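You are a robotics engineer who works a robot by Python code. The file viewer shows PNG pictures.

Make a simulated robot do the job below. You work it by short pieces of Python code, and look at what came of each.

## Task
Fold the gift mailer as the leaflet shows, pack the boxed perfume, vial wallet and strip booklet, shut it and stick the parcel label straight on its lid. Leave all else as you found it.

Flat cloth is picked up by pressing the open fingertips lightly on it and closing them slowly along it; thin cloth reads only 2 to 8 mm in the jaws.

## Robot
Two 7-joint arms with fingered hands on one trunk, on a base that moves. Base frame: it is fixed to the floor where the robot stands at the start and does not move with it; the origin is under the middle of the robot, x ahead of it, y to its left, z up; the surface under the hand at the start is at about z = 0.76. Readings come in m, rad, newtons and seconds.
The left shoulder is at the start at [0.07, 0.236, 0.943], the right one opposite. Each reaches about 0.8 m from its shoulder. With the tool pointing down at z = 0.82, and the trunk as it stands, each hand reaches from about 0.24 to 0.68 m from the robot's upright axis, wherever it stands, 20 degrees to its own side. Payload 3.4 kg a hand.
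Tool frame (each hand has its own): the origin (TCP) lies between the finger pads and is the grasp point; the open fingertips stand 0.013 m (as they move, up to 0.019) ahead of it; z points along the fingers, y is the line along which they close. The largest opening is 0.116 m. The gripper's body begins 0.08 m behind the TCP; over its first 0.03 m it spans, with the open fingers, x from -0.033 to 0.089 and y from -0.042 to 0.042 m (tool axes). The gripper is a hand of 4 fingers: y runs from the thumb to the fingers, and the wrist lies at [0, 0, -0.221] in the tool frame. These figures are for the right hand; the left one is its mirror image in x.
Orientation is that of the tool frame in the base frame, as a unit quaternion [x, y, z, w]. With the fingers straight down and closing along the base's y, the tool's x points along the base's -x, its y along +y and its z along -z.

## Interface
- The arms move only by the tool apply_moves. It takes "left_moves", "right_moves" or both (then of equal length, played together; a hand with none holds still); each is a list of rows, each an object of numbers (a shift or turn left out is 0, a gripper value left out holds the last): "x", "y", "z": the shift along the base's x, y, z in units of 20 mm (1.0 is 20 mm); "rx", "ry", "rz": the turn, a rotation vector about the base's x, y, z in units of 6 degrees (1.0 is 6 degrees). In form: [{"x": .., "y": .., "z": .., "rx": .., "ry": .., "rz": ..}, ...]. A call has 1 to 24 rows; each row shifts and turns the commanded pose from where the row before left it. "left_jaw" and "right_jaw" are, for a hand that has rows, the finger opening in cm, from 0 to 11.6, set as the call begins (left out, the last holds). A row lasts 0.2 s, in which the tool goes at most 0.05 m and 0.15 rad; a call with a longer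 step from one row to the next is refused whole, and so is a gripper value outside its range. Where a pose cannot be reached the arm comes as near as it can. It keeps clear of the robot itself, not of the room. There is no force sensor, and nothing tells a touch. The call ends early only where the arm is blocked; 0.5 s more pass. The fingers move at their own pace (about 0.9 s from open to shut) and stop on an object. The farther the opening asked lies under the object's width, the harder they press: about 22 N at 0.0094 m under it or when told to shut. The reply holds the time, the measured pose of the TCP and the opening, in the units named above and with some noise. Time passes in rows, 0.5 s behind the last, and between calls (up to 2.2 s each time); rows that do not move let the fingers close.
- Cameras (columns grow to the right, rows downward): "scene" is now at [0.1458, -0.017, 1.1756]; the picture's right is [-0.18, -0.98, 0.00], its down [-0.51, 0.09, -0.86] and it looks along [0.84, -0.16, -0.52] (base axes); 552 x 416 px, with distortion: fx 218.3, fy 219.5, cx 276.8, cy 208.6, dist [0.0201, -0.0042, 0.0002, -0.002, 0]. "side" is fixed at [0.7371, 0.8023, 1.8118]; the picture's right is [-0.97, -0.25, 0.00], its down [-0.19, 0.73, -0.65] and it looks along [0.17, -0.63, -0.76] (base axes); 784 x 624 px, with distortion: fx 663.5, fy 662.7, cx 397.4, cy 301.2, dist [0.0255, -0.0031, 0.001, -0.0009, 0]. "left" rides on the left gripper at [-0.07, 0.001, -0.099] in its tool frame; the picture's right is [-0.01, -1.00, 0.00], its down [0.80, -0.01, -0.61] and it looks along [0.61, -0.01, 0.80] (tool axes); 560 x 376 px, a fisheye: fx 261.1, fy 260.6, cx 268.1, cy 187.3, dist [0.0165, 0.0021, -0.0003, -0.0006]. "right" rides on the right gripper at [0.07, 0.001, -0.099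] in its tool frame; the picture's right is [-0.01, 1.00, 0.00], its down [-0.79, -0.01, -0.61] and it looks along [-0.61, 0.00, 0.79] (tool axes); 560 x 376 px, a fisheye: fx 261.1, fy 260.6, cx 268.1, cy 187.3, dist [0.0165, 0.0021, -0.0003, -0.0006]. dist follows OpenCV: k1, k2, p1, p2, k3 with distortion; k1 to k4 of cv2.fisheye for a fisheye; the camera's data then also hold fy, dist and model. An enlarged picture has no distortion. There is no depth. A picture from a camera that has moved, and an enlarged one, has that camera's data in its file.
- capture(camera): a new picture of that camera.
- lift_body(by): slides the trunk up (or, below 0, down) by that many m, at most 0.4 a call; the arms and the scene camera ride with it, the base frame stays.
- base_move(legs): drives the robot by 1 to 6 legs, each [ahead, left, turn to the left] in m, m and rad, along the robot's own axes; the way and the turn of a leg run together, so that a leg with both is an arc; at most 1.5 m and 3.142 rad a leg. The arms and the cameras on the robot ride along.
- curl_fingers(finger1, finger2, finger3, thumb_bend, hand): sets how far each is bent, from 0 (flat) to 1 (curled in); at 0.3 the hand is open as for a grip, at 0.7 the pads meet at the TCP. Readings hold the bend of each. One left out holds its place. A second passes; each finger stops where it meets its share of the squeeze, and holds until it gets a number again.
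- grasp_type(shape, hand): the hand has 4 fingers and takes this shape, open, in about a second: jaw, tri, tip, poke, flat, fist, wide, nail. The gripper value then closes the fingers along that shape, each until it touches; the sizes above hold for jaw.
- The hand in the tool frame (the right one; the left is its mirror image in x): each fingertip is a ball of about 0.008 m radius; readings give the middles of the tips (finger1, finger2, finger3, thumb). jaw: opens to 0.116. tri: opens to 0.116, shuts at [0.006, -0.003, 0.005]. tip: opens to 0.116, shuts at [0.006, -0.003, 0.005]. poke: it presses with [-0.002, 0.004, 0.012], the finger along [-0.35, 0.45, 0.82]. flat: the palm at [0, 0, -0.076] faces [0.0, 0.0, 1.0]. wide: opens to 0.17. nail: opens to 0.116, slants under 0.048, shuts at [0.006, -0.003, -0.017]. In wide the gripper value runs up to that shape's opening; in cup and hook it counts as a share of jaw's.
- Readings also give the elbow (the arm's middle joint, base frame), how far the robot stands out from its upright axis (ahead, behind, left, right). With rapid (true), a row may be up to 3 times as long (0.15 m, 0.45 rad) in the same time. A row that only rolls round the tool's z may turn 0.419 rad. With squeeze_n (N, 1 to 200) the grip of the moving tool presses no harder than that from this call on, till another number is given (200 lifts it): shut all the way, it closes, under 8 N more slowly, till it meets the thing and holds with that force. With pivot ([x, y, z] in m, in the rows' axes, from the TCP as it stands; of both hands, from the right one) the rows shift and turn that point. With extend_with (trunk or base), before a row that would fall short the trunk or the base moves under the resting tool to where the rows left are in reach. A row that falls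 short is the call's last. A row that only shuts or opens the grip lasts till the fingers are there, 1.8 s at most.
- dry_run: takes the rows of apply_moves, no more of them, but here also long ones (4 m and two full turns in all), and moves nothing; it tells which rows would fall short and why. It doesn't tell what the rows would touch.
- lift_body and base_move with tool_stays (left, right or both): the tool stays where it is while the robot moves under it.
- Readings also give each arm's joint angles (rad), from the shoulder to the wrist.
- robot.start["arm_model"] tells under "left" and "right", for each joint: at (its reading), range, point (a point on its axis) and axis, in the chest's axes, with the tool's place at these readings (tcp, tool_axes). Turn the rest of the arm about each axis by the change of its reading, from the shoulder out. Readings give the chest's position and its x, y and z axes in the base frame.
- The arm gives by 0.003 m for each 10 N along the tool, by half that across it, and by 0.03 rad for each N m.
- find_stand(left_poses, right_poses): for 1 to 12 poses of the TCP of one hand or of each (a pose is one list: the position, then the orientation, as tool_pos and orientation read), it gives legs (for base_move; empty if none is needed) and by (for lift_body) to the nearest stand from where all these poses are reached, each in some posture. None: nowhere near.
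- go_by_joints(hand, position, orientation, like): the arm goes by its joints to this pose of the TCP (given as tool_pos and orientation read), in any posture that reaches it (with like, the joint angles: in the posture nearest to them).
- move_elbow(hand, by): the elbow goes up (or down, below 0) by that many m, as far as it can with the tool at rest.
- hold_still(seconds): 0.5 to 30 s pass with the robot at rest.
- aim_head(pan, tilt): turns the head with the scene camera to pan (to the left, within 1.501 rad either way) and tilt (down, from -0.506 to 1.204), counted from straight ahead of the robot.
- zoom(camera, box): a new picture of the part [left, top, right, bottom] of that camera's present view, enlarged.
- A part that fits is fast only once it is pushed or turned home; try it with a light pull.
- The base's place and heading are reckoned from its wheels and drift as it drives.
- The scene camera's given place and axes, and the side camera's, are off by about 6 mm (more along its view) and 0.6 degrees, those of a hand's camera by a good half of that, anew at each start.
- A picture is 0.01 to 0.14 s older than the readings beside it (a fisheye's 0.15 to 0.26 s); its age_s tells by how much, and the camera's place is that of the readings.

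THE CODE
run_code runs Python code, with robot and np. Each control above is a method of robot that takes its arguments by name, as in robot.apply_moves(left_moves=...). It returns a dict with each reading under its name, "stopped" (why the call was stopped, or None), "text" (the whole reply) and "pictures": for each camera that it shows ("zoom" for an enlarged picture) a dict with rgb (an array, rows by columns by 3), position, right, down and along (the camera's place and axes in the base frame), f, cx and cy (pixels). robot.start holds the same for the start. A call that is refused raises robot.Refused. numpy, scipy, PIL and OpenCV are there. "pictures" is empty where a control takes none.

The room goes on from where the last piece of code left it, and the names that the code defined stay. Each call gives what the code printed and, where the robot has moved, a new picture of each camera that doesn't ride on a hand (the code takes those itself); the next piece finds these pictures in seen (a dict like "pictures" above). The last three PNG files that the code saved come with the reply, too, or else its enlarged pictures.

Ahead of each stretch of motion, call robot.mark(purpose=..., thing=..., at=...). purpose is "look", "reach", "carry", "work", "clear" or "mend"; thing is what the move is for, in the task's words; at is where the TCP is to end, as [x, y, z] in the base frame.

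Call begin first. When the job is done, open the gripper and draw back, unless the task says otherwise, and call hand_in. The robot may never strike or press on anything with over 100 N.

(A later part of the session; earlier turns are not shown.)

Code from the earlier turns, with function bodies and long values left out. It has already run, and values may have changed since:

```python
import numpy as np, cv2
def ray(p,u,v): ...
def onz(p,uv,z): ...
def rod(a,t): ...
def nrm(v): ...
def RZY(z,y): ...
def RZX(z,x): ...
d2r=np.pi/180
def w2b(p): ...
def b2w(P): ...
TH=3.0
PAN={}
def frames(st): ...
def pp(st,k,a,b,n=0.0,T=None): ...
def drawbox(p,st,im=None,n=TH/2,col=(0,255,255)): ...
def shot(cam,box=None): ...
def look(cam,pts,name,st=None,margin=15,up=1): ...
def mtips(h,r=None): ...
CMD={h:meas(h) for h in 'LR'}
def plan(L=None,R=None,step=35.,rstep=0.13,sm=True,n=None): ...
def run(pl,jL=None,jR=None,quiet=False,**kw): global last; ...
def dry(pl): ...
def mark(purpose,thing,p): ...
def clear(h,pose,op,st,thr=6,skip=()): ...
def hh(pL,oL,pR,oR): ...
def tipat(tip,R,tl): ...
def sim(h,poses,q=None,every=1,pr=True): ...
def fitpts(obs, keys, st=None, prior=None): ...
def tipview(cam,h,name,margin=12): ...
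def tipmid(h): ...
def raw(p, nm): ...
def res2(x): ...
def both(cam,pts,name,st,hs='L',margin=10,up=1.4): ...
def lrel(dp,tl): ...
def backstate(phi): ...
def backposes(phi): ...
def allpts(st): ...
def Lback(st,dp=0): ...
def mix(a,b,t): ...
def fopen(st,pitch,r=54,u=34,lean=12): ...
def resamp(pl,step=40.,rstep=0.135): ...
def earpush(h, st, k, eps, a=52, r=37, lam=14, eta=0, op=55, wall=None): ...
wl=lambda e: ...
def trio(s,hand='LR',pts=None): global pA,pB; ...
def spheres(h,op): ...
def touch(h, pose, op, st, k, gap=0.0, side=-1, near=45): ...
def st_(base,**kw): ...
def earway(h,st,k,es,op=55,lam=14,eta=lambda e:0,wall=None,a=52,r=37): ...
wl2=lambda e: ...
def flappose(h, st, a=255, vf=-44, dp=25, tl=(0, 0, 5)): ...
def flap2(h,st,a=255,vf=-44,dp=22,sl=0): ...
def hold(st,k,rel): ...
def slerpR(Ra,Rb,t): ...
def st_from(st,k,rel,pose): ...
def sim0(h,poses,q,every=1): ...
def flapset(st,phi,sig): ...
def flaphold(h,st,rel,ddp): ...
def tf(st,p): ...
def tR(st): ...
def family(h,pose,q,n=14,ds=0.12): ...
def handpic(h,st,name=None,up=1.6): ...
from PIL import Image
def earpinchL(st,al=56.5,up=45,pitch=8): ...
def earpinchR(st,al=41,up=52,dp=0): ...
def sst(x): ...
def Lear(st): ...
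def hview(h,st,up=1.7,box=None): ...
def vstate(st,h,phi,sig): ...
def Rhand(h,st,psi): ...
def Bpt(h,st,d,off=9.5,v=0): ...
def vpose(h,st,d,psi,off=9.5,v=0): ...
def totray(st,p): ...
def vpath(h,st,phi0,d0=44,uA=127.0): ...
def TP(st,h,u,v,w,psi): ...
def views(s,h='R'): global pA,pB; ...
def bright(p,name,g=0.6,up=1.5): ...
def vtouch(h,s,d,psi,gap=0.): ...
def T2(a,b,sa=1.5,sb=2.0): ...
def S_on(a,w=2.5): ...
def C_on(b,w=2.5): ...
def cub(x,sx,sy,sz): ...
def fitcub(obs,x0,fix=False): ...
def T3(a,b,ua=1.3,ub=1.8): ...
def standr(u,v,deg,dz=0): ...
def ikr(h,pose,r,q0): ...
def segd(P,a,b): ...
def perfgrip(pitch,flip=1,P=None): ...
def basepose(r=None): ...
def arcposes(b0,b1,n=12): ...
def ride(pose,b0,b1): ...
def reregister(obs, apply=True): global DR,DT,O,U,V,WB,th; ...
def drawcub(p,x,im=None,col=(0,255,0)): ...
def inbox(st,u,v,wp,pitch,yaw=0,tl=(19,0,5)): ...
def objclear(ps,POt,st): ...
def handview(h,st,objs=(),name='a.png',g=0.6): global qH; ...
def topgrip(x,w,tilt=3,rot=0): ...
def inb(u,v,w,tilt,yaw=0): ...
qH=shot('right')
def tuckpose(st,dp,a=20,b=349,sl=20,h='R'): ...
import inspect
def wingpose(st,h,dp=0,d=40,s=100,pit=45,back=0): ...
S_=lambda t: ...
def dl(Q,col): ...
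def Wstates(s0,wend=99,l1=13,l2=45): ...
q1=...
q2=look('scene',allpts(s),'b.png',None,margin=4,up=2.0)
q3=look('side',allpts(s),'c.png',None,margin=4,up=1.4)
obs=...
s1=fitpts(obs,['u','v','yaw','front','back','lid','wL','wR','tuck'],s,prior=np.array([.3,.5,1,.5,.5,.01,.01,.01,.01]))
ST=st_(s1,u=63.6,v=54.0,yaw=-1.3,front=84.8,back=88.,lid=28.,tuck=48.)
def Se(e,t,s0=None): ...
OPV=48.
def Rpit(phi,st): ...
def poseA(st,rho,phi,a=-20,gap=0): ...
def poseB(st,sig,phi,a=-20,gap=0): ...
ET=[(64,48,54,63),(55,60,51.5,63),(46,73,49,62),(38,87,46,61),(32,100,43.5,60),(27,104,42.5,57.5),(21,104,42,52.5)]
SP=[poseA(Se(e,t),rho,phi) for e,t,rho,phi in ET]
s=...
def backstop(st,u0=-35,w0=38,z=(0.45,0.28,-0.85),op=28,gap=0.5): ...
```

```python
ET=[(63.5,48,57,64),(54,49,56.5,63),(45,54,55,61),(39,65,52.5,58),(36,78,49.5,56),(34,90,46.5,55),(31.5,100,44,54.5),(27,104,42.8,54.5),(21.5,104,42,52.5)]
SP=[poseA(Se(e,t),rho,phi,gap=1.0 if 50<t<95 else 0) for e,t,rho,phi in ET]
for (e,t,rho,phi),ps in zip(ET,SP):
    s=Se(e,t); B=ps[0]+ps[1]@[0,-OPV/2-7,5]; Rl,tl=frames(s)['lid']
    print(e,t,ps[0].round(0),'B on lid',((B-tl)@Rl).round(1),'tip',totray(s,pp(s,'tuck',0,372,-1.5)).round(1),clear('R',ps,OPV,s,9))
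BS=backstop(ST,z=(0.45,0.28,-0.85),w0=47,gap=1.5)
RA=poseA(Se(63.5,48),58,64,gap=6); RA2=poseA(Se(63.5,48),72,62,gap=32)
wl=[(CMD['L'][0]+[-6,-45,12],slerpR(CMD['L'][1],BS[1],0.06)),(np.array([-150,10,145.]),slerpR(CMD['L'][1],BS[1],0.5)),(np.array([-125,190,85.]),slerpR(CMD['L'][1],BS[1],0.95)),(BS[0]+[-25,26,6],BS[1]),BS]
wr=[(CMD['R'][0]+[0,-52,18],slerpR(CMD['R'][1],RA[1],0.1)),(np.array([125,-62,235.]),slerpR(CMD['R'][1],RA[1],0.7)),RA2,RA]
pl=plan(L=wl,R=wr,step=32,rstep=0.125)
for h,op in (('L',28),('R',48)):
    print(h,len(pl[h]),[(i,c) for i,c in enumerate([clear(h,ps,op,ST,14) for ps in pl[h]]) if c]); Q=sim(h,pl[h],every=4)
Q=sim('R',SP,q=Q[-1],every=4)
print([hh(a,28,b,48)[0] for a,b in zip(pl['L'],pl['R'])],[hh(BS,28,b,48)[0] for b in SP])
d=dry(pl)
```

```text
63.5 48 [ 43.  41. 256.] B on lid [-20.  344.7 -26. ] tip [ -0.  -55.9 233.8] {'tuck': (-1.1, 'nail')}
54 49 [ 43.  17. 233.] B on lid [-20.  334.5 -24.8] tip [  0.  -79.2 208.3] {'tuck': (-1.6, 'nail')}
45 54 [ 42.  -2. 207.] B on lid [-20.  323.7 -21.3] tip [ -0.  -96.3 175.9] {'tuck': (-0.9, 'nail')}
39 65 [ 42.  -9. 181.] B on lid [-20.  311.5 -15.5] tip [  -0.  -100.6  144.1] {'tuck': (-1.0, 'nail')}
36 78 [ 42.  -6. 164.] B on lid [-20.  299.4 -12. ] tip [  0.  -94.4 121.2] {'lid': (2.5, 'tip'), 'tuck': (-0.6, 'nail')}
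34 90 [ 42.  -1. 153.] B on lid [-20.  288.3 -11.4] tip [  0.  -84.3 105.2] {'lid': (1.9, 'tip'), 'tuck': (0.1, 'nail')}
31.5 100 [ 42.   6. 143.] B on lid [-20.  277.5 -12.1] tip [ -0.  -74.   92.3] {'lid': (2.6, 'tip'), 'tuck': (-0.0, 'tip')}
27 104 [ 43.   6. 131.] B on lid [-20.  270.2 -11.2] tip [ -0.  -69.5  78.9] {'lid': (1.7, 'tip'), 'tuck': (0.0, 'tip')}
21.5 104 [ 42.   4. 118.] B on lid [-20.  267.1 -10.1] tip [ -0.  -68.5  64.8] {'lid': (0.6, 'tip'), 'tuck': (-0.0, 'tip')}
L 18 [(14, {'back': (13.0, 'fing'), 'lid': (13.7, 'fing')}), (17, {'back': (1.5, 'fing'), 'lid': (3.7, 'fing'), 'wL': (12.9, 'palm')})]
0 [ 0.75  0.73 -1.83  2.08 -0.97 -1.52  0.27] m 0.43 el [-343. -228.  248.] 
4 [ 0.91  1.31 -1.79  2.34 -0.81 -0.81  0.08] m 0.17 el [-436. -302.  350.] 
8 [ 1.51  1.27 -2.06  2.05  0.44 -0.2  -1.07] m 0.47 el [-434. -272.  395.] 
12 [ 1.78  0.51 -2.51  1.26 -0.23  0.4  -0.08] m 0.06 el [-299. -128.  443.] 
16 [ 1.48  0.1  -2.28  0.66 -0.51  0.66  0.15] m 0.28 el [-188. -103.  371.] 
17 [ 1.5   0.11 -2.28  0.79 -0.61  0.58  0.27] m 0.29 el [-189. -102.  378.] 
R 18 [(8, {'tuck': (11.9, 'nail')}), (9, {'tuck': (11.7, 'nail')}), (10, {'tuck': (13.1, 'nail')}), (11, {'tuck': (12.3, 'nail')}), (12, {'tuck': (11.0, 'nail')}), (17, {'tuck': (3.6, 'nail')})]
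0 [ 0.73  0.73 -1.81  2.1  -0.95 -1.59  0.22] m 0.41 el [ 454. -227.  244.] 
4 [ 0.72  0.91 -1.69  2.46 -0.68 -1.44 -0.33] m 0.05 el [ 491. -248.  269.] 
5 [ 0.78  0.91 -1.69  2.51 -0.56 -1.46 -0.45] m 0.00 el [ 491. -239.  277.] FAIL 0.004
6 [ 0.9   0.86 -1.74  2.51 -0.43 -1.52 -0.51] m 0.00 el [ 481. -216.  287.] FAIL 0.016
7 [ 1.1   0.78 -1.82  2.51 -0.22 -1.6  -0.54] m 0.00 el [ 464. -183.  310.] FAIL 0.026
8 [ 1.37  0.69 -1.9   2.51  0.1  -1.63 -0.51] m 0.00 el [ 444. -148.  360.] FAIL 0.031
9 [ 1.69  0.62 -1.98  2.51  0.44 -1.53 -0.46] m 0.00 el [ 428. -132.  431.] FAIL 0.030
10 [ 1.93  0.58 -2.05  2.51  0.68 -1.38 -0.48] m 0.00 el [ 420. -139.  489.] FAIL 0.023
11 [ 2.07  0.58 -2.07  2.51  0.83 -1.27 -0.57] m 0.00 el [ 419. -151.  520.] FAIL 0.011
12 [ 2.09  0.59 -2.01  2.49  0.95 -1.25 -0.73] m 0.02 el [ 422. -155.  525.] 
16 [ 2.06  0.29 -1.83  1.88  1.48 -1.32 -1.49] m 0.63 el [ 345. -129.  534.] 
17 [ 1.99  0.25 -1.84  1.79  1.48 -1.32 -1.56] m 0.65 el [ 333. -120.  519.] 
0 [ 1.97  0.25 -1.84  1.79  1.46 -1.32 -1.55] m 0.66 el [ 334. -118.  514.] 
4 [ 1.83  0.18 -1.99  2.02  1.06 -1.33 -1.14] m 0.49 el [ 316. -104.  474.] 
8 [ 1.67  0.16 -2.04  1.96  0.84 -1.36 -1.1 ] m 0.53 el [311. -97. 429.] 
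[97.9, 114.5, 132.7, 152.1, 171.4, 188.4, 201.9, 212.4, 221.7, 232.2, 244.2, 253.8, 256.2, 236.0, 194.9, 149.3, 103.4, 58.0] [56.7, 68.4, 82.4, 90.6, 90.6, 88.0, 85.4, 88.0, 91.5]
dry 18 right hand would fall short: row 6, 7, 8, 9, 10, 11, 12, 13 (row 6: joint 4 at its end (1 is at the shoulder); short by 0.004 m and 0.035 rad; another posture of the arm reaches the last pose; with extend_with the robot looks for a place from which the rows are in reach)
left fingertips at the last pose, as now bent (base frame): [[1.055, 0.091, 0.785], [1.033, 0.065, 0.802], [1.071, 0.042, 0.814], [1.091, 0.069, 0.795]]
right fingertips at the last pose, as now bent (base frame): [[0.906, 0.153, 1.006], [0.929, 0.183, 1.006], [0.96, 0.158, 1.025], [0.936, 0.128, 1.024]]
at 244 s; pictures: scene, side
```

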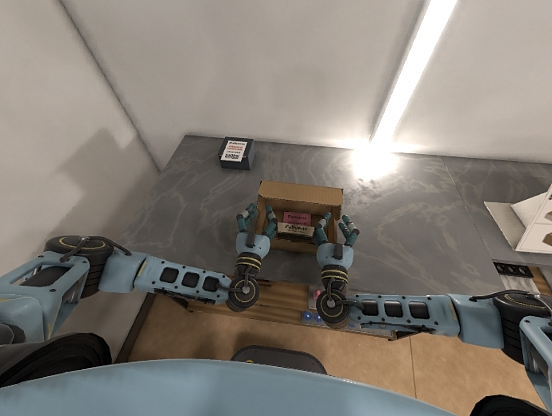

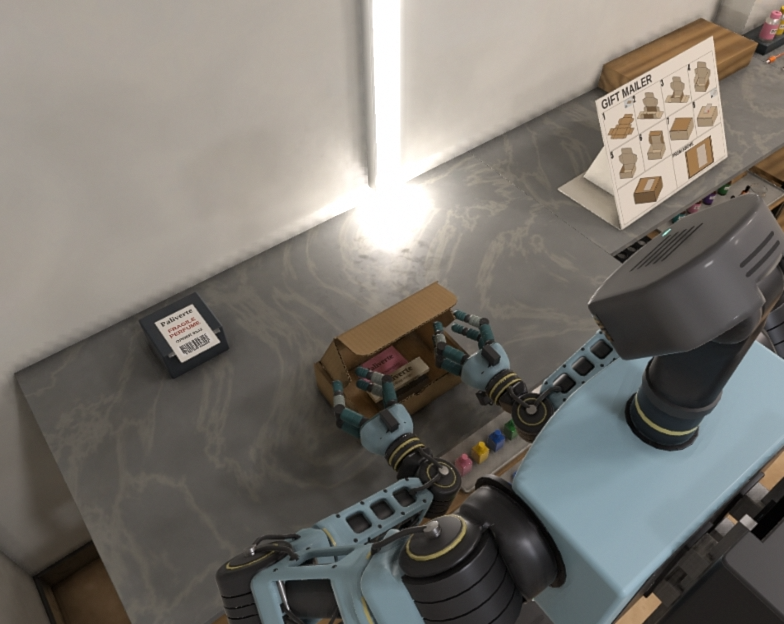

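```python
R0=CMD['R'][1]; L0=CMD['L'][1]
wr=[(CMD['R'][0]+[-8,-42,14],slerpR(R0,RA[1],0.1)),(np.array([75,-28,175.]),slerpR(R0,RA[1],0.5)),(np.array([42,-62,250.]),slerpR(R0,RA[1],0.92)),RA2,RA]
for z in [(0.45,0.28,-0.85),(0.55,0.22,-0.8)]:
  BS=backstop(ST,z=z,w0=47,gap=1.5,u0=-40)
  for mid in [None,(0.55,0.62,-0.55),(0.15,0.55,-0.82)]:
    Rm=slerpR(L0,BS[1],0.5)
    if mid: 
        zz=nrm(np.array(mid)); ax=np.cross(Rm[:,2],zz); Rm=rod(nrm(ax),np.arcsin(np.linalg.norm(ax)))@Rm
    wl=[(CMD['L'][0]+[-6,-45,12],slerpR(L0,BS[1],0.06)),(np.array([-150,20,140.]),Rm),(np.array([-115,190,85.]),slerpR(Rm,BS[1],0.9)),(BS[0]+[-25,24,6],BS[1]),BS]
    pl=plan(L=wl,R=wr,step=32,rstep=0.125)
    print(z,mid,BS[0].round(0),len(pl['L']),[(i,c) for i,c in enumerate([clear('L',ps,28,ST,12) for ps in pl['L']]) if c]); Q=sim('L',pl['L'],every=3)
print([(i,c) for i,c in enumerate([clear('R',ps,48,ST,12) for ps in pl['R']]) if c]); Q=sim('R',pl['R'],every=3)
```

```text
(0.45, 0.28, -0.85) None [ 27. 199.  47.] 18 [(14, {'back': (11.9, 'fing')}), (17, {'back': (1.5, 'fing'), 'lid': (3.7, 'fing'), 'wL': (11.6, 'palm')})]
0 [ 0.75  0.73 -1.83  2.08 -0.97 -1.53  0.28] m 0.44 el [-342. -228.  248.] 
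3 [ 0.85  1.16 -1.81  2.3  -0.88 -1.04  0.14] m 0.21 el [-419. -278.  320.] 
6 [ 1.03  1.37 -1.73  2.24 -0.51 -0.45 -0.18] m 0.27 el [-442. -308.  369.] 
9 [ 1.75  1.09 -2.32  1.91  0.66 -0.12 -1.17] m 0.25 el [-413. -229.  422.] 
12 [ 1.81  0.52 -2.53  1.32 -0.18  0.35 -0.11] m 0.04 el [-303. -131.  449.] 
15 [ 1.56  0.2  -2.37  0.81 -0.39  0.61  0.08] m 0.19 el [-217. -102.  392.] 
17 [ 1.52  0.12 -2.31  0.8  -0.56  0.57  0.25] m 0.26 el [-191. -101.  381.] 
(0.45, 0.28, -0.85) (0.55, 0.62, -0.55) [ 27. 199.  47.] 19 [(18, {'back': (1.5, 'fing'), 'lid': (3.7, 'fing'), 'wL': (11.6, 'palm')})]
0 [ 0.75  0.73 -1.83  2.08 -0.97 -1.52  0.28] m 0.44 el [-341. -228.  248.] 
3 [ 0.85  1.14 -1.81  2.31 -0.86 -1.03  0.16] m 0.20 el [-417. -275.  318.] 
6 [ 1.04  1.4  -1.74  2.29 -0.46 -0.41 -0.15] m 0.22 el [-444. -314.  373.] 
9 [ 1.94  1.12 -2.52  1.99  0.99 -0.06 -1.41] m 0.05 el [-419. -243.  441.] 
12 [ 1.48  0.86 -1.9   1.47  1.96 -0.53 -2.61] m 0.39 el [-370. -178.  387.] 
15 [ 1.31  0.44 -1.67  0.93  1.9  -0.79 -2.78] m 0.22 el [-272. -124.  346.] 
18 [ 1.25  0.22 -1.61  0.8   1.74 -0.79 -2.67] m 0.34 el [-213. -116.  327.] 
(0.45, 0.28, -0.85) (0.15, 0.55, -0.82) [ 27. 199.  47.] 20 [(19, {'back': (1.5, 'fing'), 'lid': (3.7, 'fing'), 'wL': (11.6, 'palm')})]
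0 [ 0.75  0.73 -1.83  2.08 -0.96 -1.53  0.27] m 0.44 el [-341. -228.  247.] 
3 [ 0.82  1.04 -1.74  2.36 -0.63 -1.23 -0.03] m 0.16 el [-401. -259.  300.] 
6 [ 1.01  1.24 -1.64  2.43  0.   -0.98 -0.48] m 0.08 el [-429. -277.  351.] 
9 [ 1.23  1.21 -1.6   2.22  0.72 -0.87 -1.15] m 0.29 el [-426. -261.  373.] 
12 [ 1.3   0.97 -1.6   1.72  1.3  -0.77 -1.95] m 0.79 el [-390. -204.  366.] 
15 [ 1.23  0.57 -1.49  1.1   1.66 -0.86 -2.63] m 0.37 el [-305. -142.  336.] 
18 [ 1.2   0.21 -1.42  0.68  1.65 -0.88 -2.78] m 0.22 el [-209. -118.  319.] 
19 [ 1.18  0.22 -1.45  0.8   1.58 -0.85 -2.66] m 0.34 el [-213. -120.  314.] 
(0.55, 0.22, -0.8) None [ 27. 198.  47.] 18 [(17, {'back': (1.5, 'fing'), 'lid': (2.3, 'fing'), 'wL': (11.0, 'palm')})]
0 [ 0.75  0.73 -1.83  2.08 -0.98 -1.52  0.28] m 0.44 el [-342. -228.  248.] 
3 [ 0.85  1.17 -1.82  2.29 -0.92 -1.    0.21] m 0.22 el [-421. -280.  323.] 
6 [ 1.02  1.38 -1.72  2.21 -0.68 -0.37  0.01] m 0.30 el [-443. -311.  370.] 
9 [ 1.77  1.07 -2.38  1.84  0.11  0.05 -0.57] m 0.19 el [-411. -226.  424.] 
12 [ 1.73  0.55 -2.47  1.21 -0.02  0.5  -0.28] m 0.09 el [-307. -131.  431.] 
15 [ 1.47  0.19 -2.3   0.63 -0.24  0.77 -0.09] m 0.26 el [-212. -105.  368.] 
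17 [ 1.43  0.12 -2.22  0.66 -0.41  0.7   0.04] m 0.35 el [-192. -105.  360.] 
(0.55, 0.22, -0.8) (0.55, 0.62, -0.55) [ 27. 198.  47.] 19 [(18, {'back': (1.5, 'fing'), 'lid': (2.3, 'fing'), 'wL': (11.0, 'palm')})]
0 [ 0.75  0.73 -1.83  2.08 -0.97 -1.52  0.28] m 0.44 el [-342. -228.  248.] 
3 [ 0.85  1.14 -1.81  2.31 -0.86 -1.02  0.18] m 0.20 el [-417. -276.  318.] 
6 [ 1.04  1.4  -1.73  2.28 -0.46 -0.4  -0.13] m 0.23 el [-444. -314.  373.] 
9 [ 1.96  1.1  -2.57  1.96 -0.05  0.02 -0.31] m 0.00 el [-416. -238.  446.] 
12 [ 1.77  0.7  -2.43  1.39 -0.2   0.43 -0.14] m 0.14 el [-341. -153.  438.] 
15 [ 1.49  0.33 -2.2   0.77 -0.39  0.75 -0.05] m 0.37 el [-248. -110.  377.] 
18 [ 1.39  0.15 -2.08  0.66 -0.59  0.72  0.1 ] m 0.49 el [-197. -107.  352.] 
(0.55, 0.22, -0.8) (0.15, 0.55, -0.82) [ 27. 198.  47.] 20 [(19, {'back': (1.5, 'fing'), 'lid': (2.3, 'fing'), 'wL': (11.0, 'palm')})]
0 [ 0.75  0.73 -1.83  2.08 -0.97 -1.52  0.28] m 0.44 el [-341. -228.  247.] 
3 [ 0.82  1.04 -1.74  2.36 -0.63 -1.22 -0.02] m 0.16 el [-402. -259.  301.] 
6 [ 1.02  1.24 -1.64  2.43  0.01 -0.98 -0.46] m 0.08 el [-429. -277.  352.] 
9 [ 1.23  1.22 -1.6   2.21  0.75 -0.84 -1.16] m 0.30 el [-427. -262.  374.] 
12 [ 1.29  0.98 -1.6   1.69  1.43 -0.72 -2.05] m 0.83 el [-392. -207.  365.] 
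15 [ 1.19  0.55 -1.41  0.99  1.82 -0.91 -2.81] m 0.20 el [-299. -142.  327.] 
18 [ 1.12  0.12 -1.08  0.48  1.57 -1.01 -3.  ] m 0.00 el [-187. -121.  308.] 
19 [ 1.07  0.16 -1.12  0.66  1.52 -0.98 -2.87] m 0.13 el [-199. -127.  295.] 
[(0, {'wR': (11.3, 'tip')}), (1, {'wR': (11.2, 'nail')}), (8, {'tuck': (11.2, 'fing')}), (9, {'tuck': (7.7, 'tip')}), (10, {'tuck': (5.4, 'tip')}), (11, {'tuck': (4.7, 'tip')}), (12, {'tuck': (7.7, 'nail')}), (19, {'tuck': (3.6, 'nail')})]
0 [ 0.73  0.72 -1.81  2.09 -0.94 -1.58  0.21] m 0.42 el [ 451. -225.  243.] 
3 [ 0.71  0.77 -1.71  2.29 -0.76 -1.48 -0.21] m 0.22 el [ 461. -233.  247.] 
6 [ 0.75  0.71 -1.58  2.39 -0.41 -1.49 -0.63] m 0.12 el [ 448. -216.  248.] 
9 [ 0.86  0.58 -1.45  2.43  0.   -1.63 -0.97] m 0.09 el [ 418. -184.  257.] 
12 [ 1.05  0.43 -1.35  2.38  0.44 -1.82 -1.18] m 0.13 el [ 381. -142.  290.] 
15 [ 1.35  0.32 -1.33  2.19  0.92 -1.87 -1.32] m 0.14 el [ 350. -107.  363.] 
18 [ 1.61  0.29 -1.41  1.85  1.17 -1.71 -1.61] m 0.29 el [ 341. -101.  430.] 
19 [ 1.61  0.28 -1.47  1.79  1.18 -1.65 -1.64] m 0.36 el [ 341. -101.  429.]
at 244 s; pictures: none, as the robot has not moved
```

```python
wr=[(CMD['R'][0]+[-8,-44,14],slerpR(R0,RA[1],0.1)),(np.array([70,-30,175.]),slerpR(R0,RA[1],0.55)),(np.array([38,-68,262.]),slerpR(R0,RA[1],0.97)),RA2,RA]
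BS=backstop(ST,z=(0.40,0.28,-0.87),w0=47,gap=1.5,u0=-40)
Rm=slerpR(L0,BS[1],0.5); zz=nrm(np.array((0.13,0.55,-0.82))); ax=np.cross(Rm[:,2],zz); Rm=rod(nrm(ax),np.arcsin(np.linalg.norm(ax)))@Rm
wl=[(CMD['L'][0]+[-8,-45,12],slerpR(L0,BS[1],0.06)),(np.array([-150,25,135.]),Rm),(np.array([-115,190,85.]),slerpR(Rm,BS[1],0.9)),(BS[0]+[-25,22,6],BS[1]),BS]
pl=plan(L=wl,R=wr,step=32,rstep=0.125)
for h,op in (('L',28),('R',48)):
    print(h,len(pl[h]),[(i,c) for i,c in enumerate([clear(h,ps,op,ST,12) for ps in pl[h]]) if c]); Q=sim(h,pl[h],every=4)
print([hh(a,28,b,48)[0] for a,b in zip(pl['L'],pl['R'])])
d=dry(pl)
d2=dry({'R':pl['R'][1::2]+SP})
```

```text
L 20 [(16, {'back': (11.4, 'fing'), 'lid': (11.9, 'fing')}), (19, {'back': (1.5, 'fing'), 'lid': (3.9, 'fing')})]
0 [ 0.75  0.73 -1.83  2.08 -0.96 -1.53  0.27] m 0.43 el [-342. -228.  248.] 
4 [ 0.87  1.11 -1.7   2.39 -0.45 -1.14 -0.16] m 0.12 el [-412. -265.  317.] 
8 [ 1.16  1.23 -1.61  2.32  0.47 -0.92 -0.89] m 0.20 el [-428. -267.  366.] 
12 [ 1.3   0.96 -1.6   1.74  1.24 -0.81 -1.89] m 0.77 el [-388. -202.  366.] 
16 [ 1.24  0.44 -1.48  0.96  1.61 -0.89 -2.65] m 0.35 el [-270. -128.  333.] 
19 [ 1.2   0.2  -1.48  0.8   1.53 -0.87 -2.61] m 0.40 el [-208. -118.  319.] 
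R 20 [(0, {'wR': (11.7, 'tip')}), (9, {'tuck': (8.6, 'fing')}), (10, {'tuck': (6.3, 'tip')}), (11, {'tuck': (6.0, 'tip')}), (12, {'tuck': (10.0, 'nail')}), (19, {'tuck': (3.6, 'nail')})]
0 [ 0.73  0.72 -1.81  2.09 -0.94 -1.59  0.2 ] m 0.42 el [ 451. -225.  243.] 
4 [ 0.72  0.76 -1.67  2.34 -0.64 -1.46 -0.37] m 0.17 el [ 460. -229.  249.] 
8 [ 0.83  0.62 -1.49  2.42 -0.1  -1.58 -0.9 ] m 0.09 el [ 429. -193.  255.] 
12 [ 1.09  0.41 -1.35  2.36  0.52 -1.84 -1.19] m 0.16 el [ 375. -135.  299.] 
16 [ 1.51  0.27 -1.35  2.03  1.12 -1.84 -1.45] m 0.16 el [ 337. -100.  405.] 
19 [ 1.63  0.29 -1.49  1.79  1.2  -1.63 -1.64] m 0.38 el [ 341. -101.  434.] 
[93.2, 97.4, 100.6, 103.6, 107.0, 110.8, 114.1, 116.9, 121.2, 128.4, 140.9, 158.5, 177.3, 187.4, 187.7, 179.0, 155.2, 125.1, 92.3, 51.9]
dry 20 every row is in reach
left fingertips at the last pose, as now bent (base frame): [[1.059, 0.095, 0.786], [1.036, 0.069, 0.801], [1.073, 0.046, 0.813], [1.094, 0.073, 0.796]]
right fingertips at the last pose, as now bent (base frame): [[0.906, 0.153, 1.006], [0.929, 0.183, 1.006], [0.96, 0.158, 1.025], [0.937, 0.129, 1.024]]
dry 19 every row is in reach
right fingertips at the last pose, as now bent (base frame): [[0.879, 0.175, 0.86], [0.902, 0.205, 0.86], [0.929, 0.183, 0.886], [0.906, 0.153, 0.885]]
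at 244 s; pictures: scene, side
```

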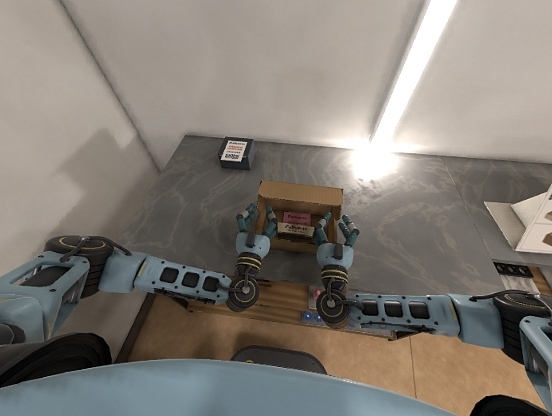

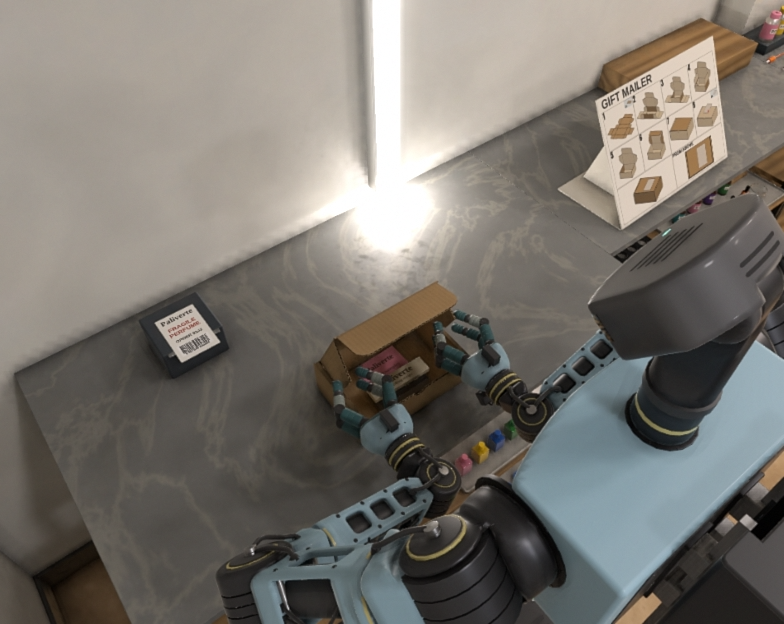

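```python
wr[2]=(np.array([36,-77,264.]),wr[2][1])
wl[-1]=(BS[0]+[0,6,0],BS[1]); wl[-2]=(BS[0]+[-28,22,6],BS[1])
pl=plan(L=wl,R=wr,step=32,rstep=0.125)
for h,op in (('L',28),('R',48)): print(h,len(pl[h]),[(i,c) for i,c in enumerate([clear(h,ps,op,ST,12) for ps in pl[h]]) if c])
d=dry(pl); assert 'every row' in d['text']
mark('reach','gift mailer tuck flap',RA[0])
run(pl,jR=4.8)
trio(ST,'LR')
qL=shot('left'); qR=shot('right')
Image.fromarray((255*(np.vstack([drawbox(qL,ST),drawbox(qR,ST)])/255.)**0.6).astype(np.uint8)).resize((840,1128),Image.LANCZOS).save('b.png')
```

```text
L 20 [(16, {'back': (11.5, 'fing')}), (19, {'back': (7.5, 'fing'), 'lid': (9.1, 'fing')})]
R 20 [(0, {'wR': (11.6, 'tip')}), (9, {'tuck': (9.6, 'tip')}), (10, {'tuck': (8.6, 'tip')}), (11, {'tuck': (9.7, 'tip')}), (19, {'tuck': (3.6, 'nail')})]
dry 20 every row is in reach
left fingertips at the last pose, as now bent (base frame): [[1.064, 0.092, 0.786], [1.041, 0.065, 0.801], [1.078, 0.042, 0.813], [1.099, 0.069, 0.796]]
right fingertips at the last pose, as now bent (base frame): [[0.906, 0.153, 1.006], [0.929, 0.183, 1.006], [0.96, 0.158, 1.025], [0.936, 0.128, 1.024]]
L pos [ 27.5 203.4  46.5] err [ 0.6 -1.5 -0.5] rot [-0.2  0.1  0.2] w 0.0282 q [ 1.33  0.18 -1.78  0.76  1.85 -0.77 -2.64] el [-200. -110.  343.]
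R pos [ 41.8  40.5 261.6] err [-1.5 -1.  -0. ] rot [-0.1  0.4  0. ] w 0.0482 q [ 1.62  0.29 -1.47  1.8   1.18 -1.64 -1.63] el [ 343. -106.  429.]
at 249 s; pictures: scene, side, a.png, c.png, b.png
```

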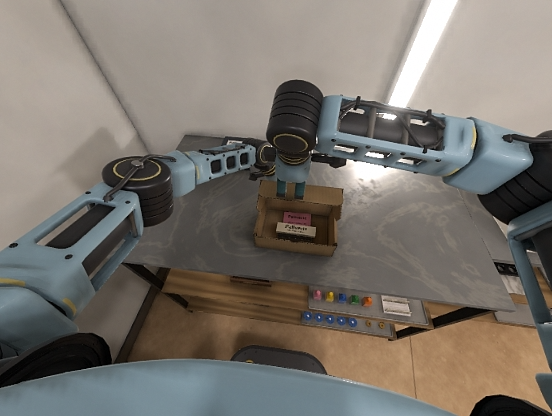

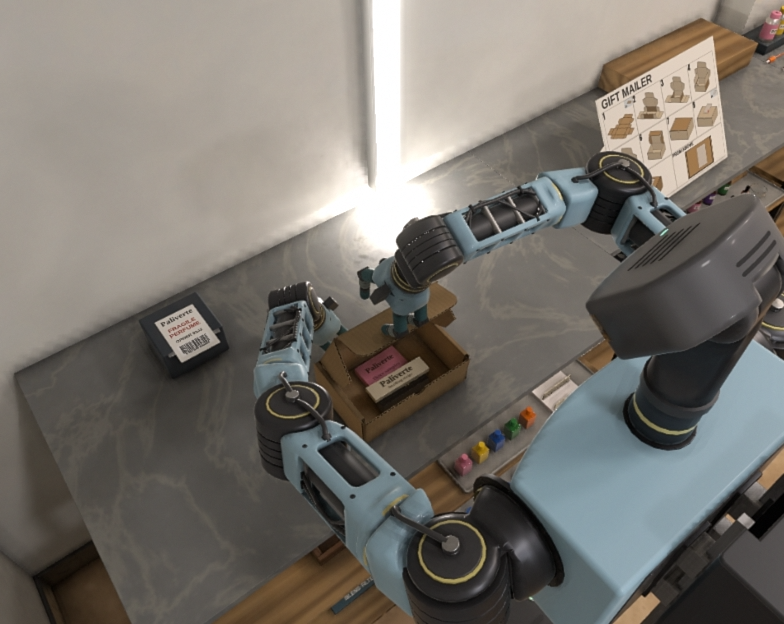

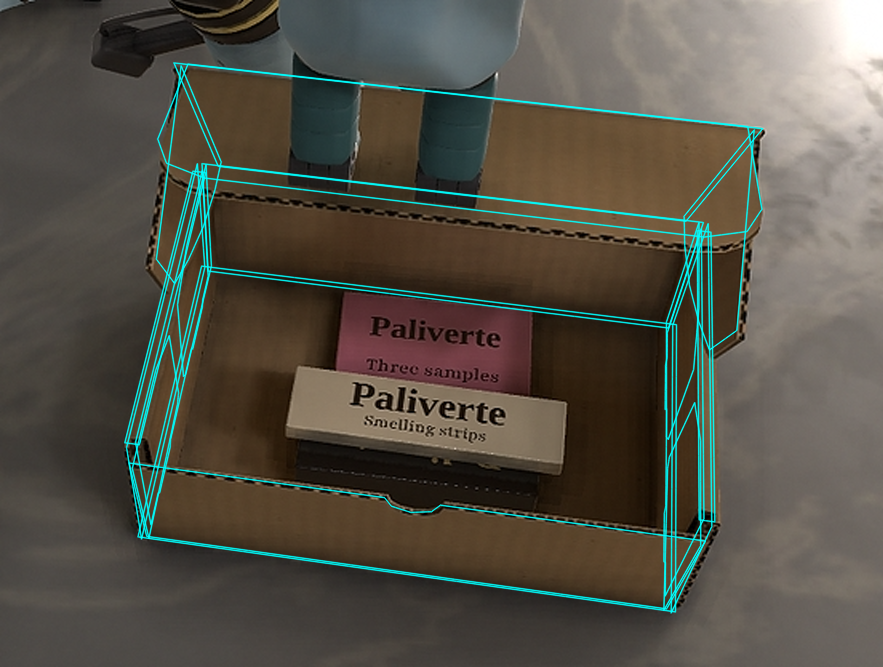

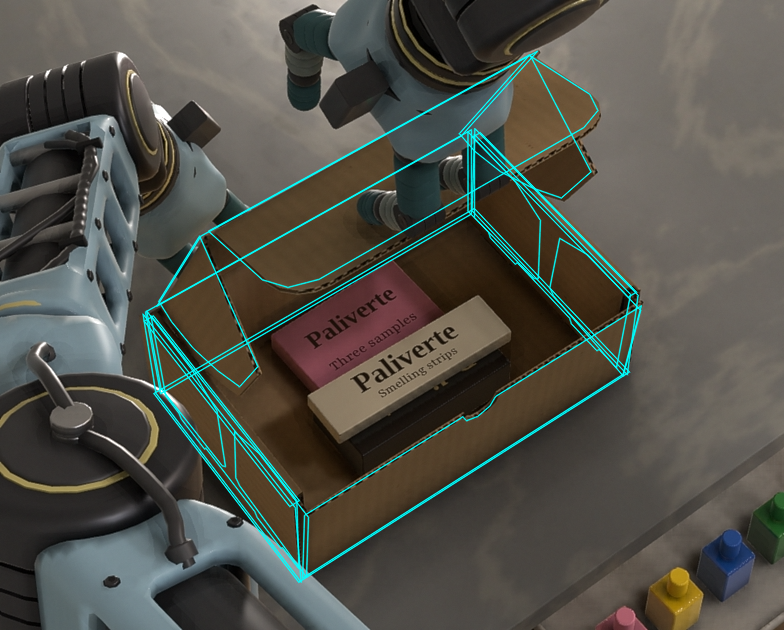

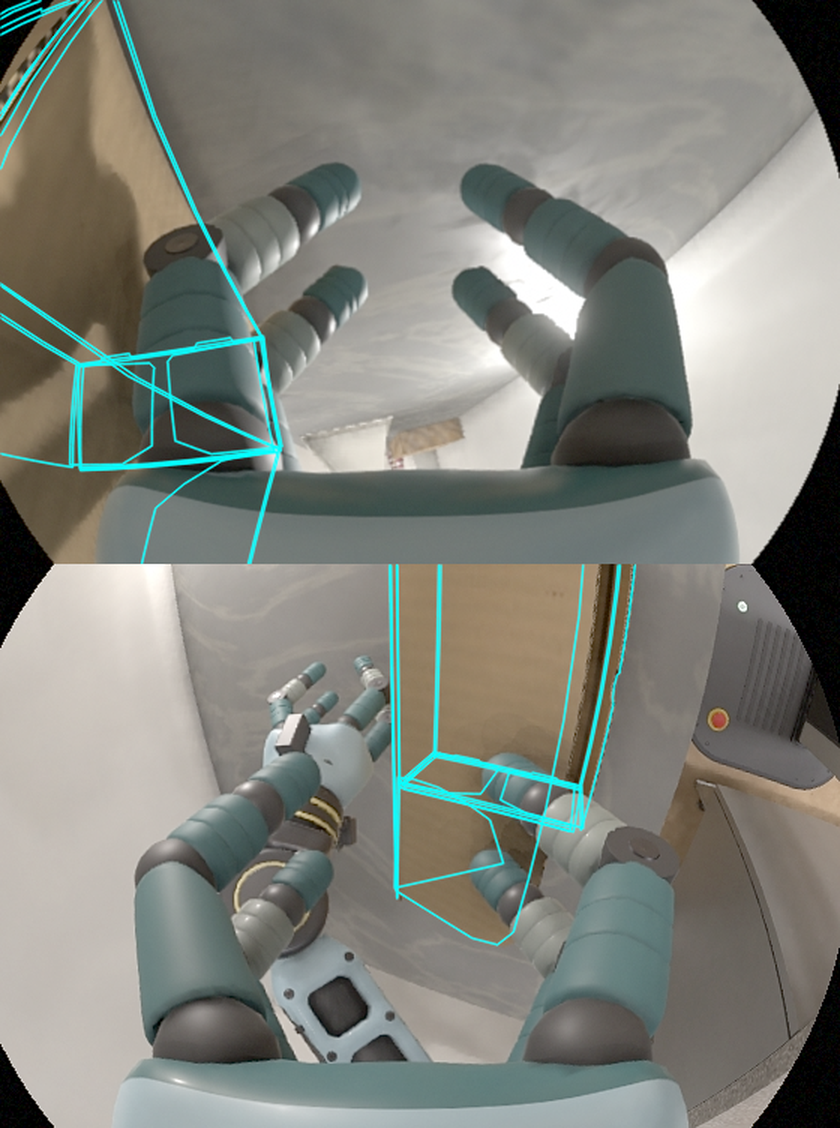

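```python
s=ST
q2=look('scene',allpts(s),'b.png',None,margin=4,up=2.0)
q3=look('side',allpts(s),'c.png',None,margin=4,up=1.4)
handview('R',None,name='a.png')
```

```text
at 249 s; pictures: b.png, c.png, a.png
```

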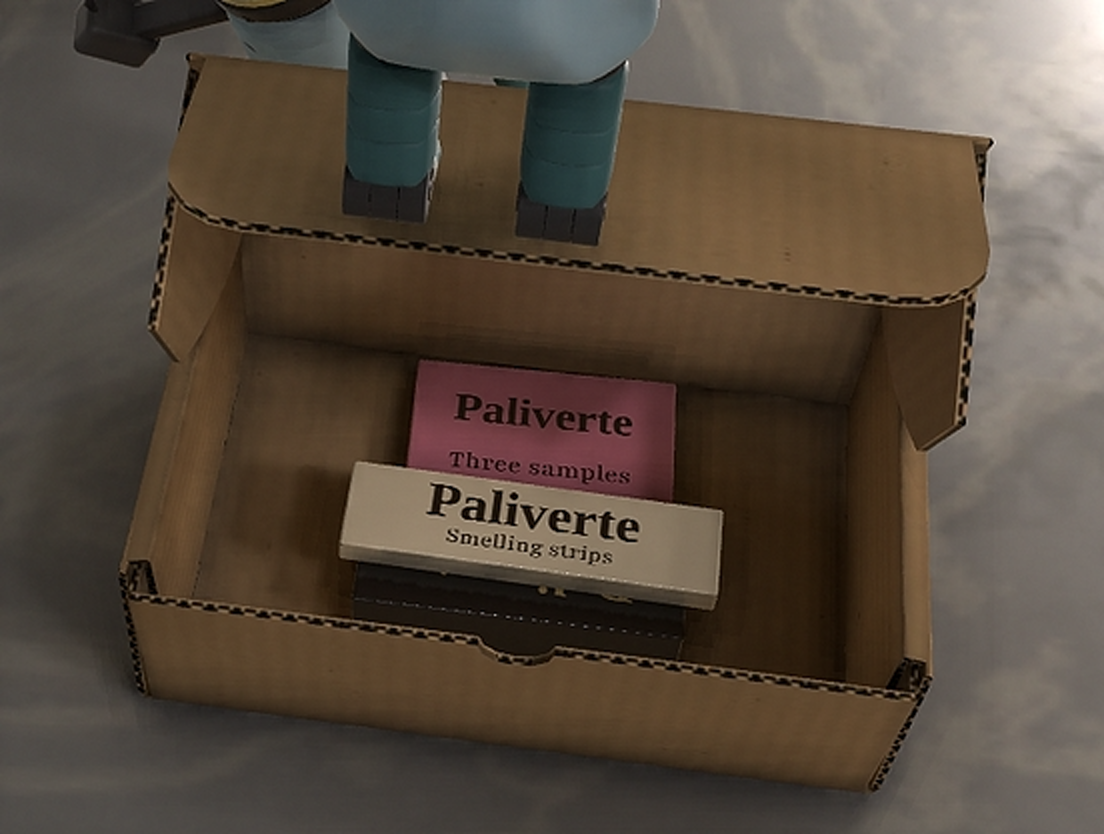

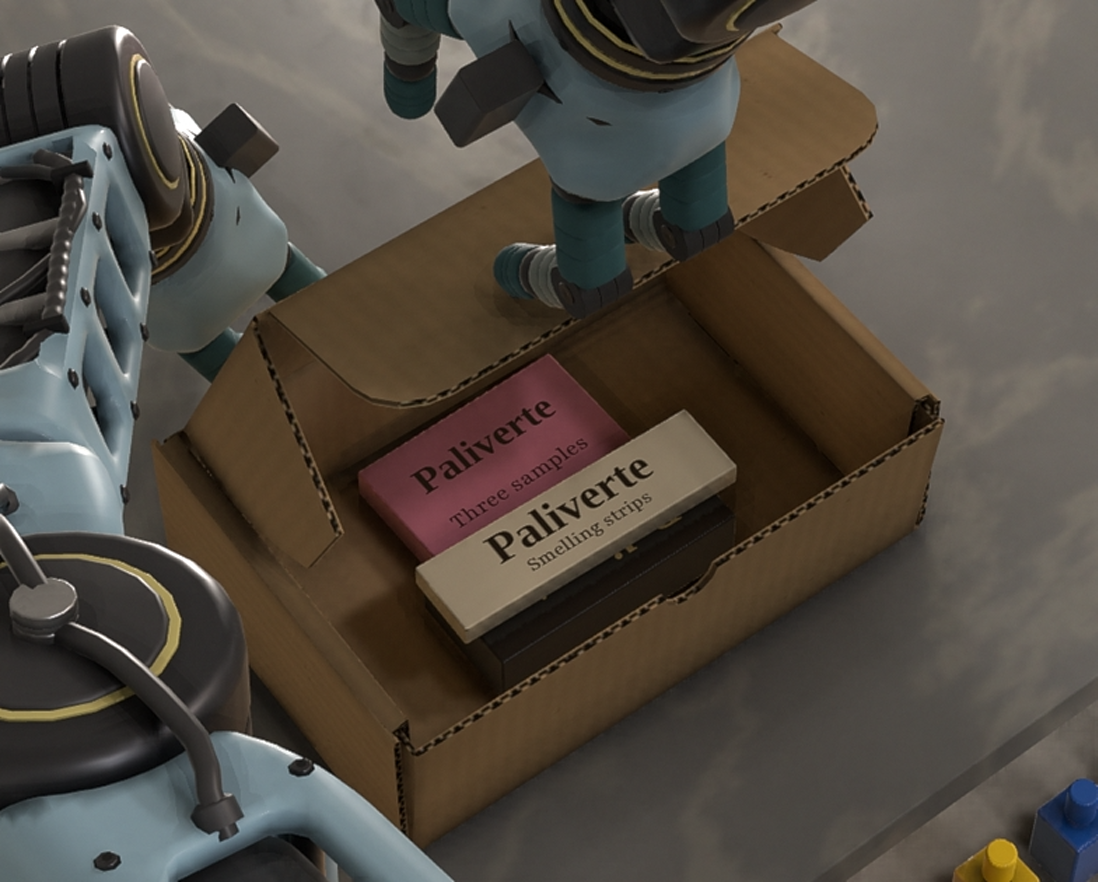

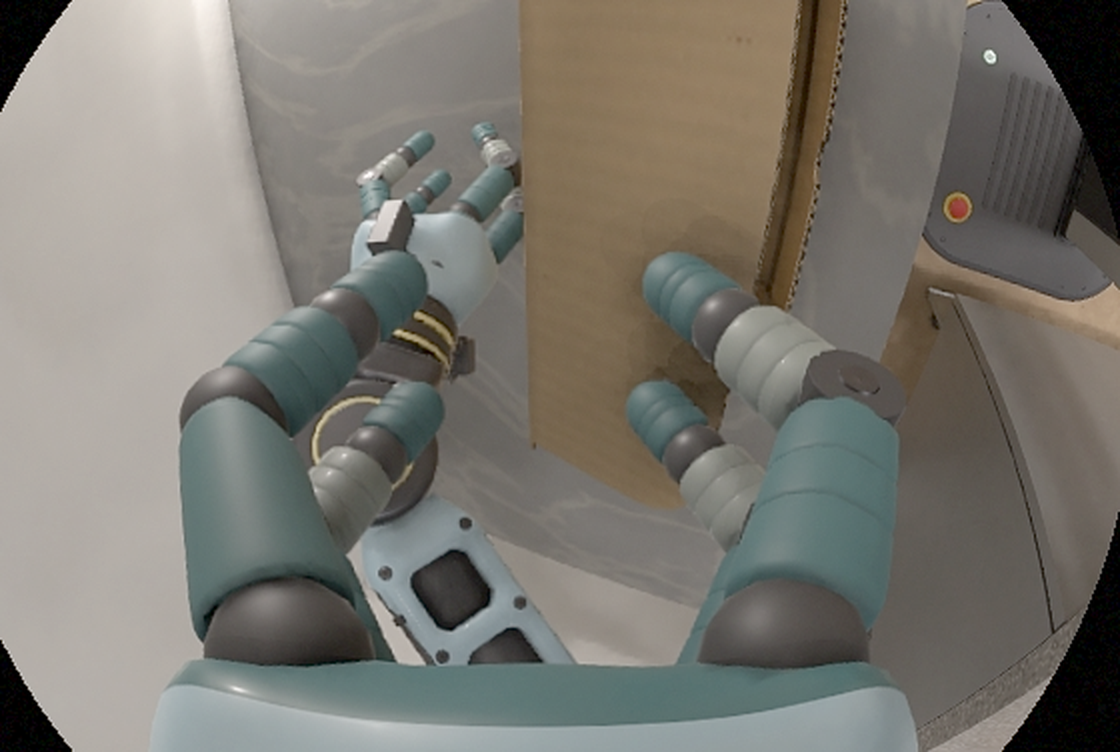

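```python
def line2(obs,st=None):
    st=st or ST; A=np.zeros((2,2)); b=np.zeros(2); L=[]
    for p,uv in obs:
        d=ray(p,uv[0],uv[1])[0]; o=np.array(p['position'])
        a=totray(st,b2w(o)); c=totray(st,b2w(o+d*0.1)); d2=nrm((c-a)[1:]); nn=np.array([-d2[1],d2[0]])
        A+=np.outer(nn,nn); b+=nn*(nn@a[1:]); L.append((nn,a[1:]))
    x=np.linalg.solve(A,b); return x.round(1),[round(float(nn@(x-a)),1) for nn,a in L]
H2=lambda x,y:((x+.5)/2-.5,(y+.5)/2-.5)
tip=line2([(q2,(300,234)),(q2,(800,291)),(q3,(500,360)),(q3,(800,187)),(qH,H2(798,40)),(qH,H2(768,250))])
cre=line2([(q2,(300,66)),(q2,(850,124)),(q3,(400,238)),(q3,(520,171)),(qH,H2(520,40)),(qH,H2(530,400))])
fw=line2([(q2,(300,617)),(q2,(750,675)),(q3,(550,668)),(q3,(850,473)),(qH,H2(841,40)),(qH,H2(797,270))])
print('tip',tip,totray(ST,pp(ST,'tuck',0,372)).round(1))
print('crease',cre,totray(ST,pp(ST,'tuck',0,300,-1.5)).round(1))
print('front',fw,totray(ST,pp(ST,'front',50,-152.5)).round(1))
print('hinge',totray(ST,pp(ST,'back',0,154)).round(1))
for nm,(a,b) in {'backL':((q3,(166,441)),None)}.items(): print(nm,totray(ST,b2w(onz(q3,(166,441),w2b([0,0,83.5])[2])[0])).round(1))
print('L tips',[totray(ST,t).round(1) for t in mtips('L')]); print('R tips',[totray(ST,t).round(1) for t in mtips('R')])
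```

```text
tip (array([-60.5, 231.9]), [0.9, 0.4, -0.7, -0.8, -0.3, 0.6]) [ -0.  -55.  233.5]
crease (array([ 13.9, 209.9]), [0.2, -0.7, 0.8, 0.5, -1.0, 0.2]) [ -0.   14.7 215.1]
front (array([-80.5,  82. ]), [1.0, 0.2, 0.6, -1.8, 0.1, 0.0]) [ 50.  -82.5  80.7]
hinge [-0.  78.2 82.5]
backL [-113.2   72.8   83.5]
L tips [array([-52.2, 127.8,  29.8]), array([-17. , 128.6,  44.3]), array([-23.8, 171.1,  56.5]), array([-58. , 171.1,  39.9])]
R tips [array([ -2.5, -41.5, 244. ]), array([-40.2, -40.9, 244.1]), array([-40.9,  16.4, 272.1]), array([ -2.3,  16.4, 270.6])]
at 249 s; pictures: none, as the robot has not moved
```

```python
TC=295.5
PAN['tuck']=('lid',(0,TC),(1,0),[(-101,TC),(101,TC),(101,352),(95,366.5),(81,372.5),(-81,372.5),(-95,366.5),(-101,352)])
PAN['lid']=('back',(0,154),(1,0),[(-106,154),(106,154),(106,TC+1.5),(-106,TC+1.5)])
ST=st_(ST,back=89.,lid=27.6,tuck=46.,front=86.)
print(totray(ST,pp(ST,'tuck',0,372.5)).round(1),totray(ST,pp(ST,'tuck',0,TC,-1.5)).round(1))
def poseA(st,rho,phi,a=-20,gap=0): return tipat(pp(st,'tuck',a,TC+rho,-9.5-gap),Rpit(phi,st),(0,OPV/2+7,5))
def poseB(st,sig,phi,a=-20,gap=0): return tipat(pp(st,'lid',a,TC-sig,-9.5-gap),Rpit(phi,st),(0,-OPV/2-7,5))
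ET=[(62,46,59,64),(54,48,58.5,63),(46,54,57,61),(41,66,54.5,58),(38.5,79,51.5,56),(37,91,48.5,55.5),(35.5,102,46,55.5),(31,106,44.8,55.5),(26,106,44.3,54),(21.5,106,44,51.5)]
SP=[poseA(Se(e,t),rho,phi,gap=1.0 if 47<t<95 else 0) for e,t,rho,phi in ET]
for (e,t,rho,phi),ps in zip(ET,SP):
    s=Se(e,t); B=ps[0]+ps[1]@[0,-OPV/2-7,5]; Rl,tl=frames(s)['lid']
    print(e,t,ps[0].round(0),'B on lid',((B-tl)@Rl).round(1),'tip',totray(s,pp(s,'tuck',0,372.5,-1.5)).round(1),clear('R',ps,OPV,s,9))
BS2=(CMD['L'][0]+[0,-4.5,0],CMD['L'][1]); print(clear('L',BS2,28,ST,9))
pl=resamp({'R':SP[:7],'L':[BS2]*7},step=14,rstep=0.1)
d=dry(pl); assert 'every row' in d['text']
mark('work','gift mailer tuck flap',SP[6][0])
run(pl)
s=Se(*ET[6][:2])
trio(s,'LR'); handview('R',s,name='b.png')
```

```text
[ -0. -60. 232.] [ -0.   14.  210.4]
62 46 [ 43.  36. 251.] B on lid [-20.  341.2 -26.1] tip [ -0.  -63.2 230.1] {'tuck': (-1.0, 'nail')}
54 48 [ 43.  16. 232.] B on lid [-20.  332.7 -24.8] tip [  0.  -82.7 206.5] {'tuck': (-0.5, 'nail')}
46 54 [ 42.  -0. 206.] B on lid [-20.  321.5 -19.9] tip [ -0.  -97.9 175. ] {'tuck': (-0.9, 'nail')}
41 66 [ 42.  -6. 182.] B on lid [-20.  309.1 -13.8] tip [   0.  -100.3  144.1] {'tuck': (-1.0, 'nail')}
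38.5 79 [ 42.  -2. 167.] B on lid [-20.  297.  -10.6] tip [ -0.  -93.4 121.7] {'lid': (1.1, 'tip'), 'tuck': (-0.7, 'nail')}
37 91 [ 42.   4. 156.] B on lid [-20.  285.5 -10.1] tip [  0.  -82.6 106.2] {'lid': (0.6, 'tip'), 'tuck': (0.0, 'nail')}
35.5 102 [ 43.  12. 148.] B on lid [-20.  274.  -11.3] tip [ -0.  -70.4  94.6] {'lid': (1.8, 'tip'), 'tuck': (-0.1, 'nail')}
31 106 [ 43.  12. 136.] B on lid [-20.  266.6 -10.7] tip [  0.  -65.8  81.4] {'lid': (1.2, 'tip'), 'tuck': (-0.0, 'tip')}
26 106 [ 43.   9. 125.] B on lid [-20.  263.3  -9.5] tip [  0.  -65.2  68.9] {'lid': (0.0, 'tip'), 'tuck': (0.0, 'tip')}
21.5 106 [ 43.   7. 115.] B on lid [-20.  261.5  -8.8] tip [  0.  -63.7  57.8] {'front': (6.9, 'tip'), 'lid': (-0.7, 'tip'), 'tuck': (0.0, 'tip')}
{'back': (4.2, 'fing'), 'lid': (6.4, 'fing')}
dry 10 every row is in reach
left fingertips at the last pose, as now bent (base frame): [[1.059, 0.095, 0.786], [1.038, 0.068, 0.801], [1.075, 0.045, 0.813], [1.095, 0.072, 0.796]]
right fingertips at the last pose, as now bent (base frame): [[0.878, 0.176, 0.884], [0.902, 0.205, 0.884], [0.942, 0.172, 0.92], [0.919, 0.142, 0.919]]
R pos [ 42.7  11.2 148.7] err [ 0.1 -0.6  0.8] rot [0.3 0.4 0. ] w 0.0522 q [ 1.46  0.29 -1.73  1.98  0.79 -1.55 -1.35] el [ 343. -103.  381.]
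L pos [ 25.9 202.5  46.2] err [-1.   2.  -0.8] rot [-0.8  0.1  0.2] w 0.0281 q [ 1.34  0.19 -1.79  0.79  1.84 -0.77 -2.62] el [-206. -111.  345.]
at 253 s; pictures: scene, side, a.png, c.png, b.png
```

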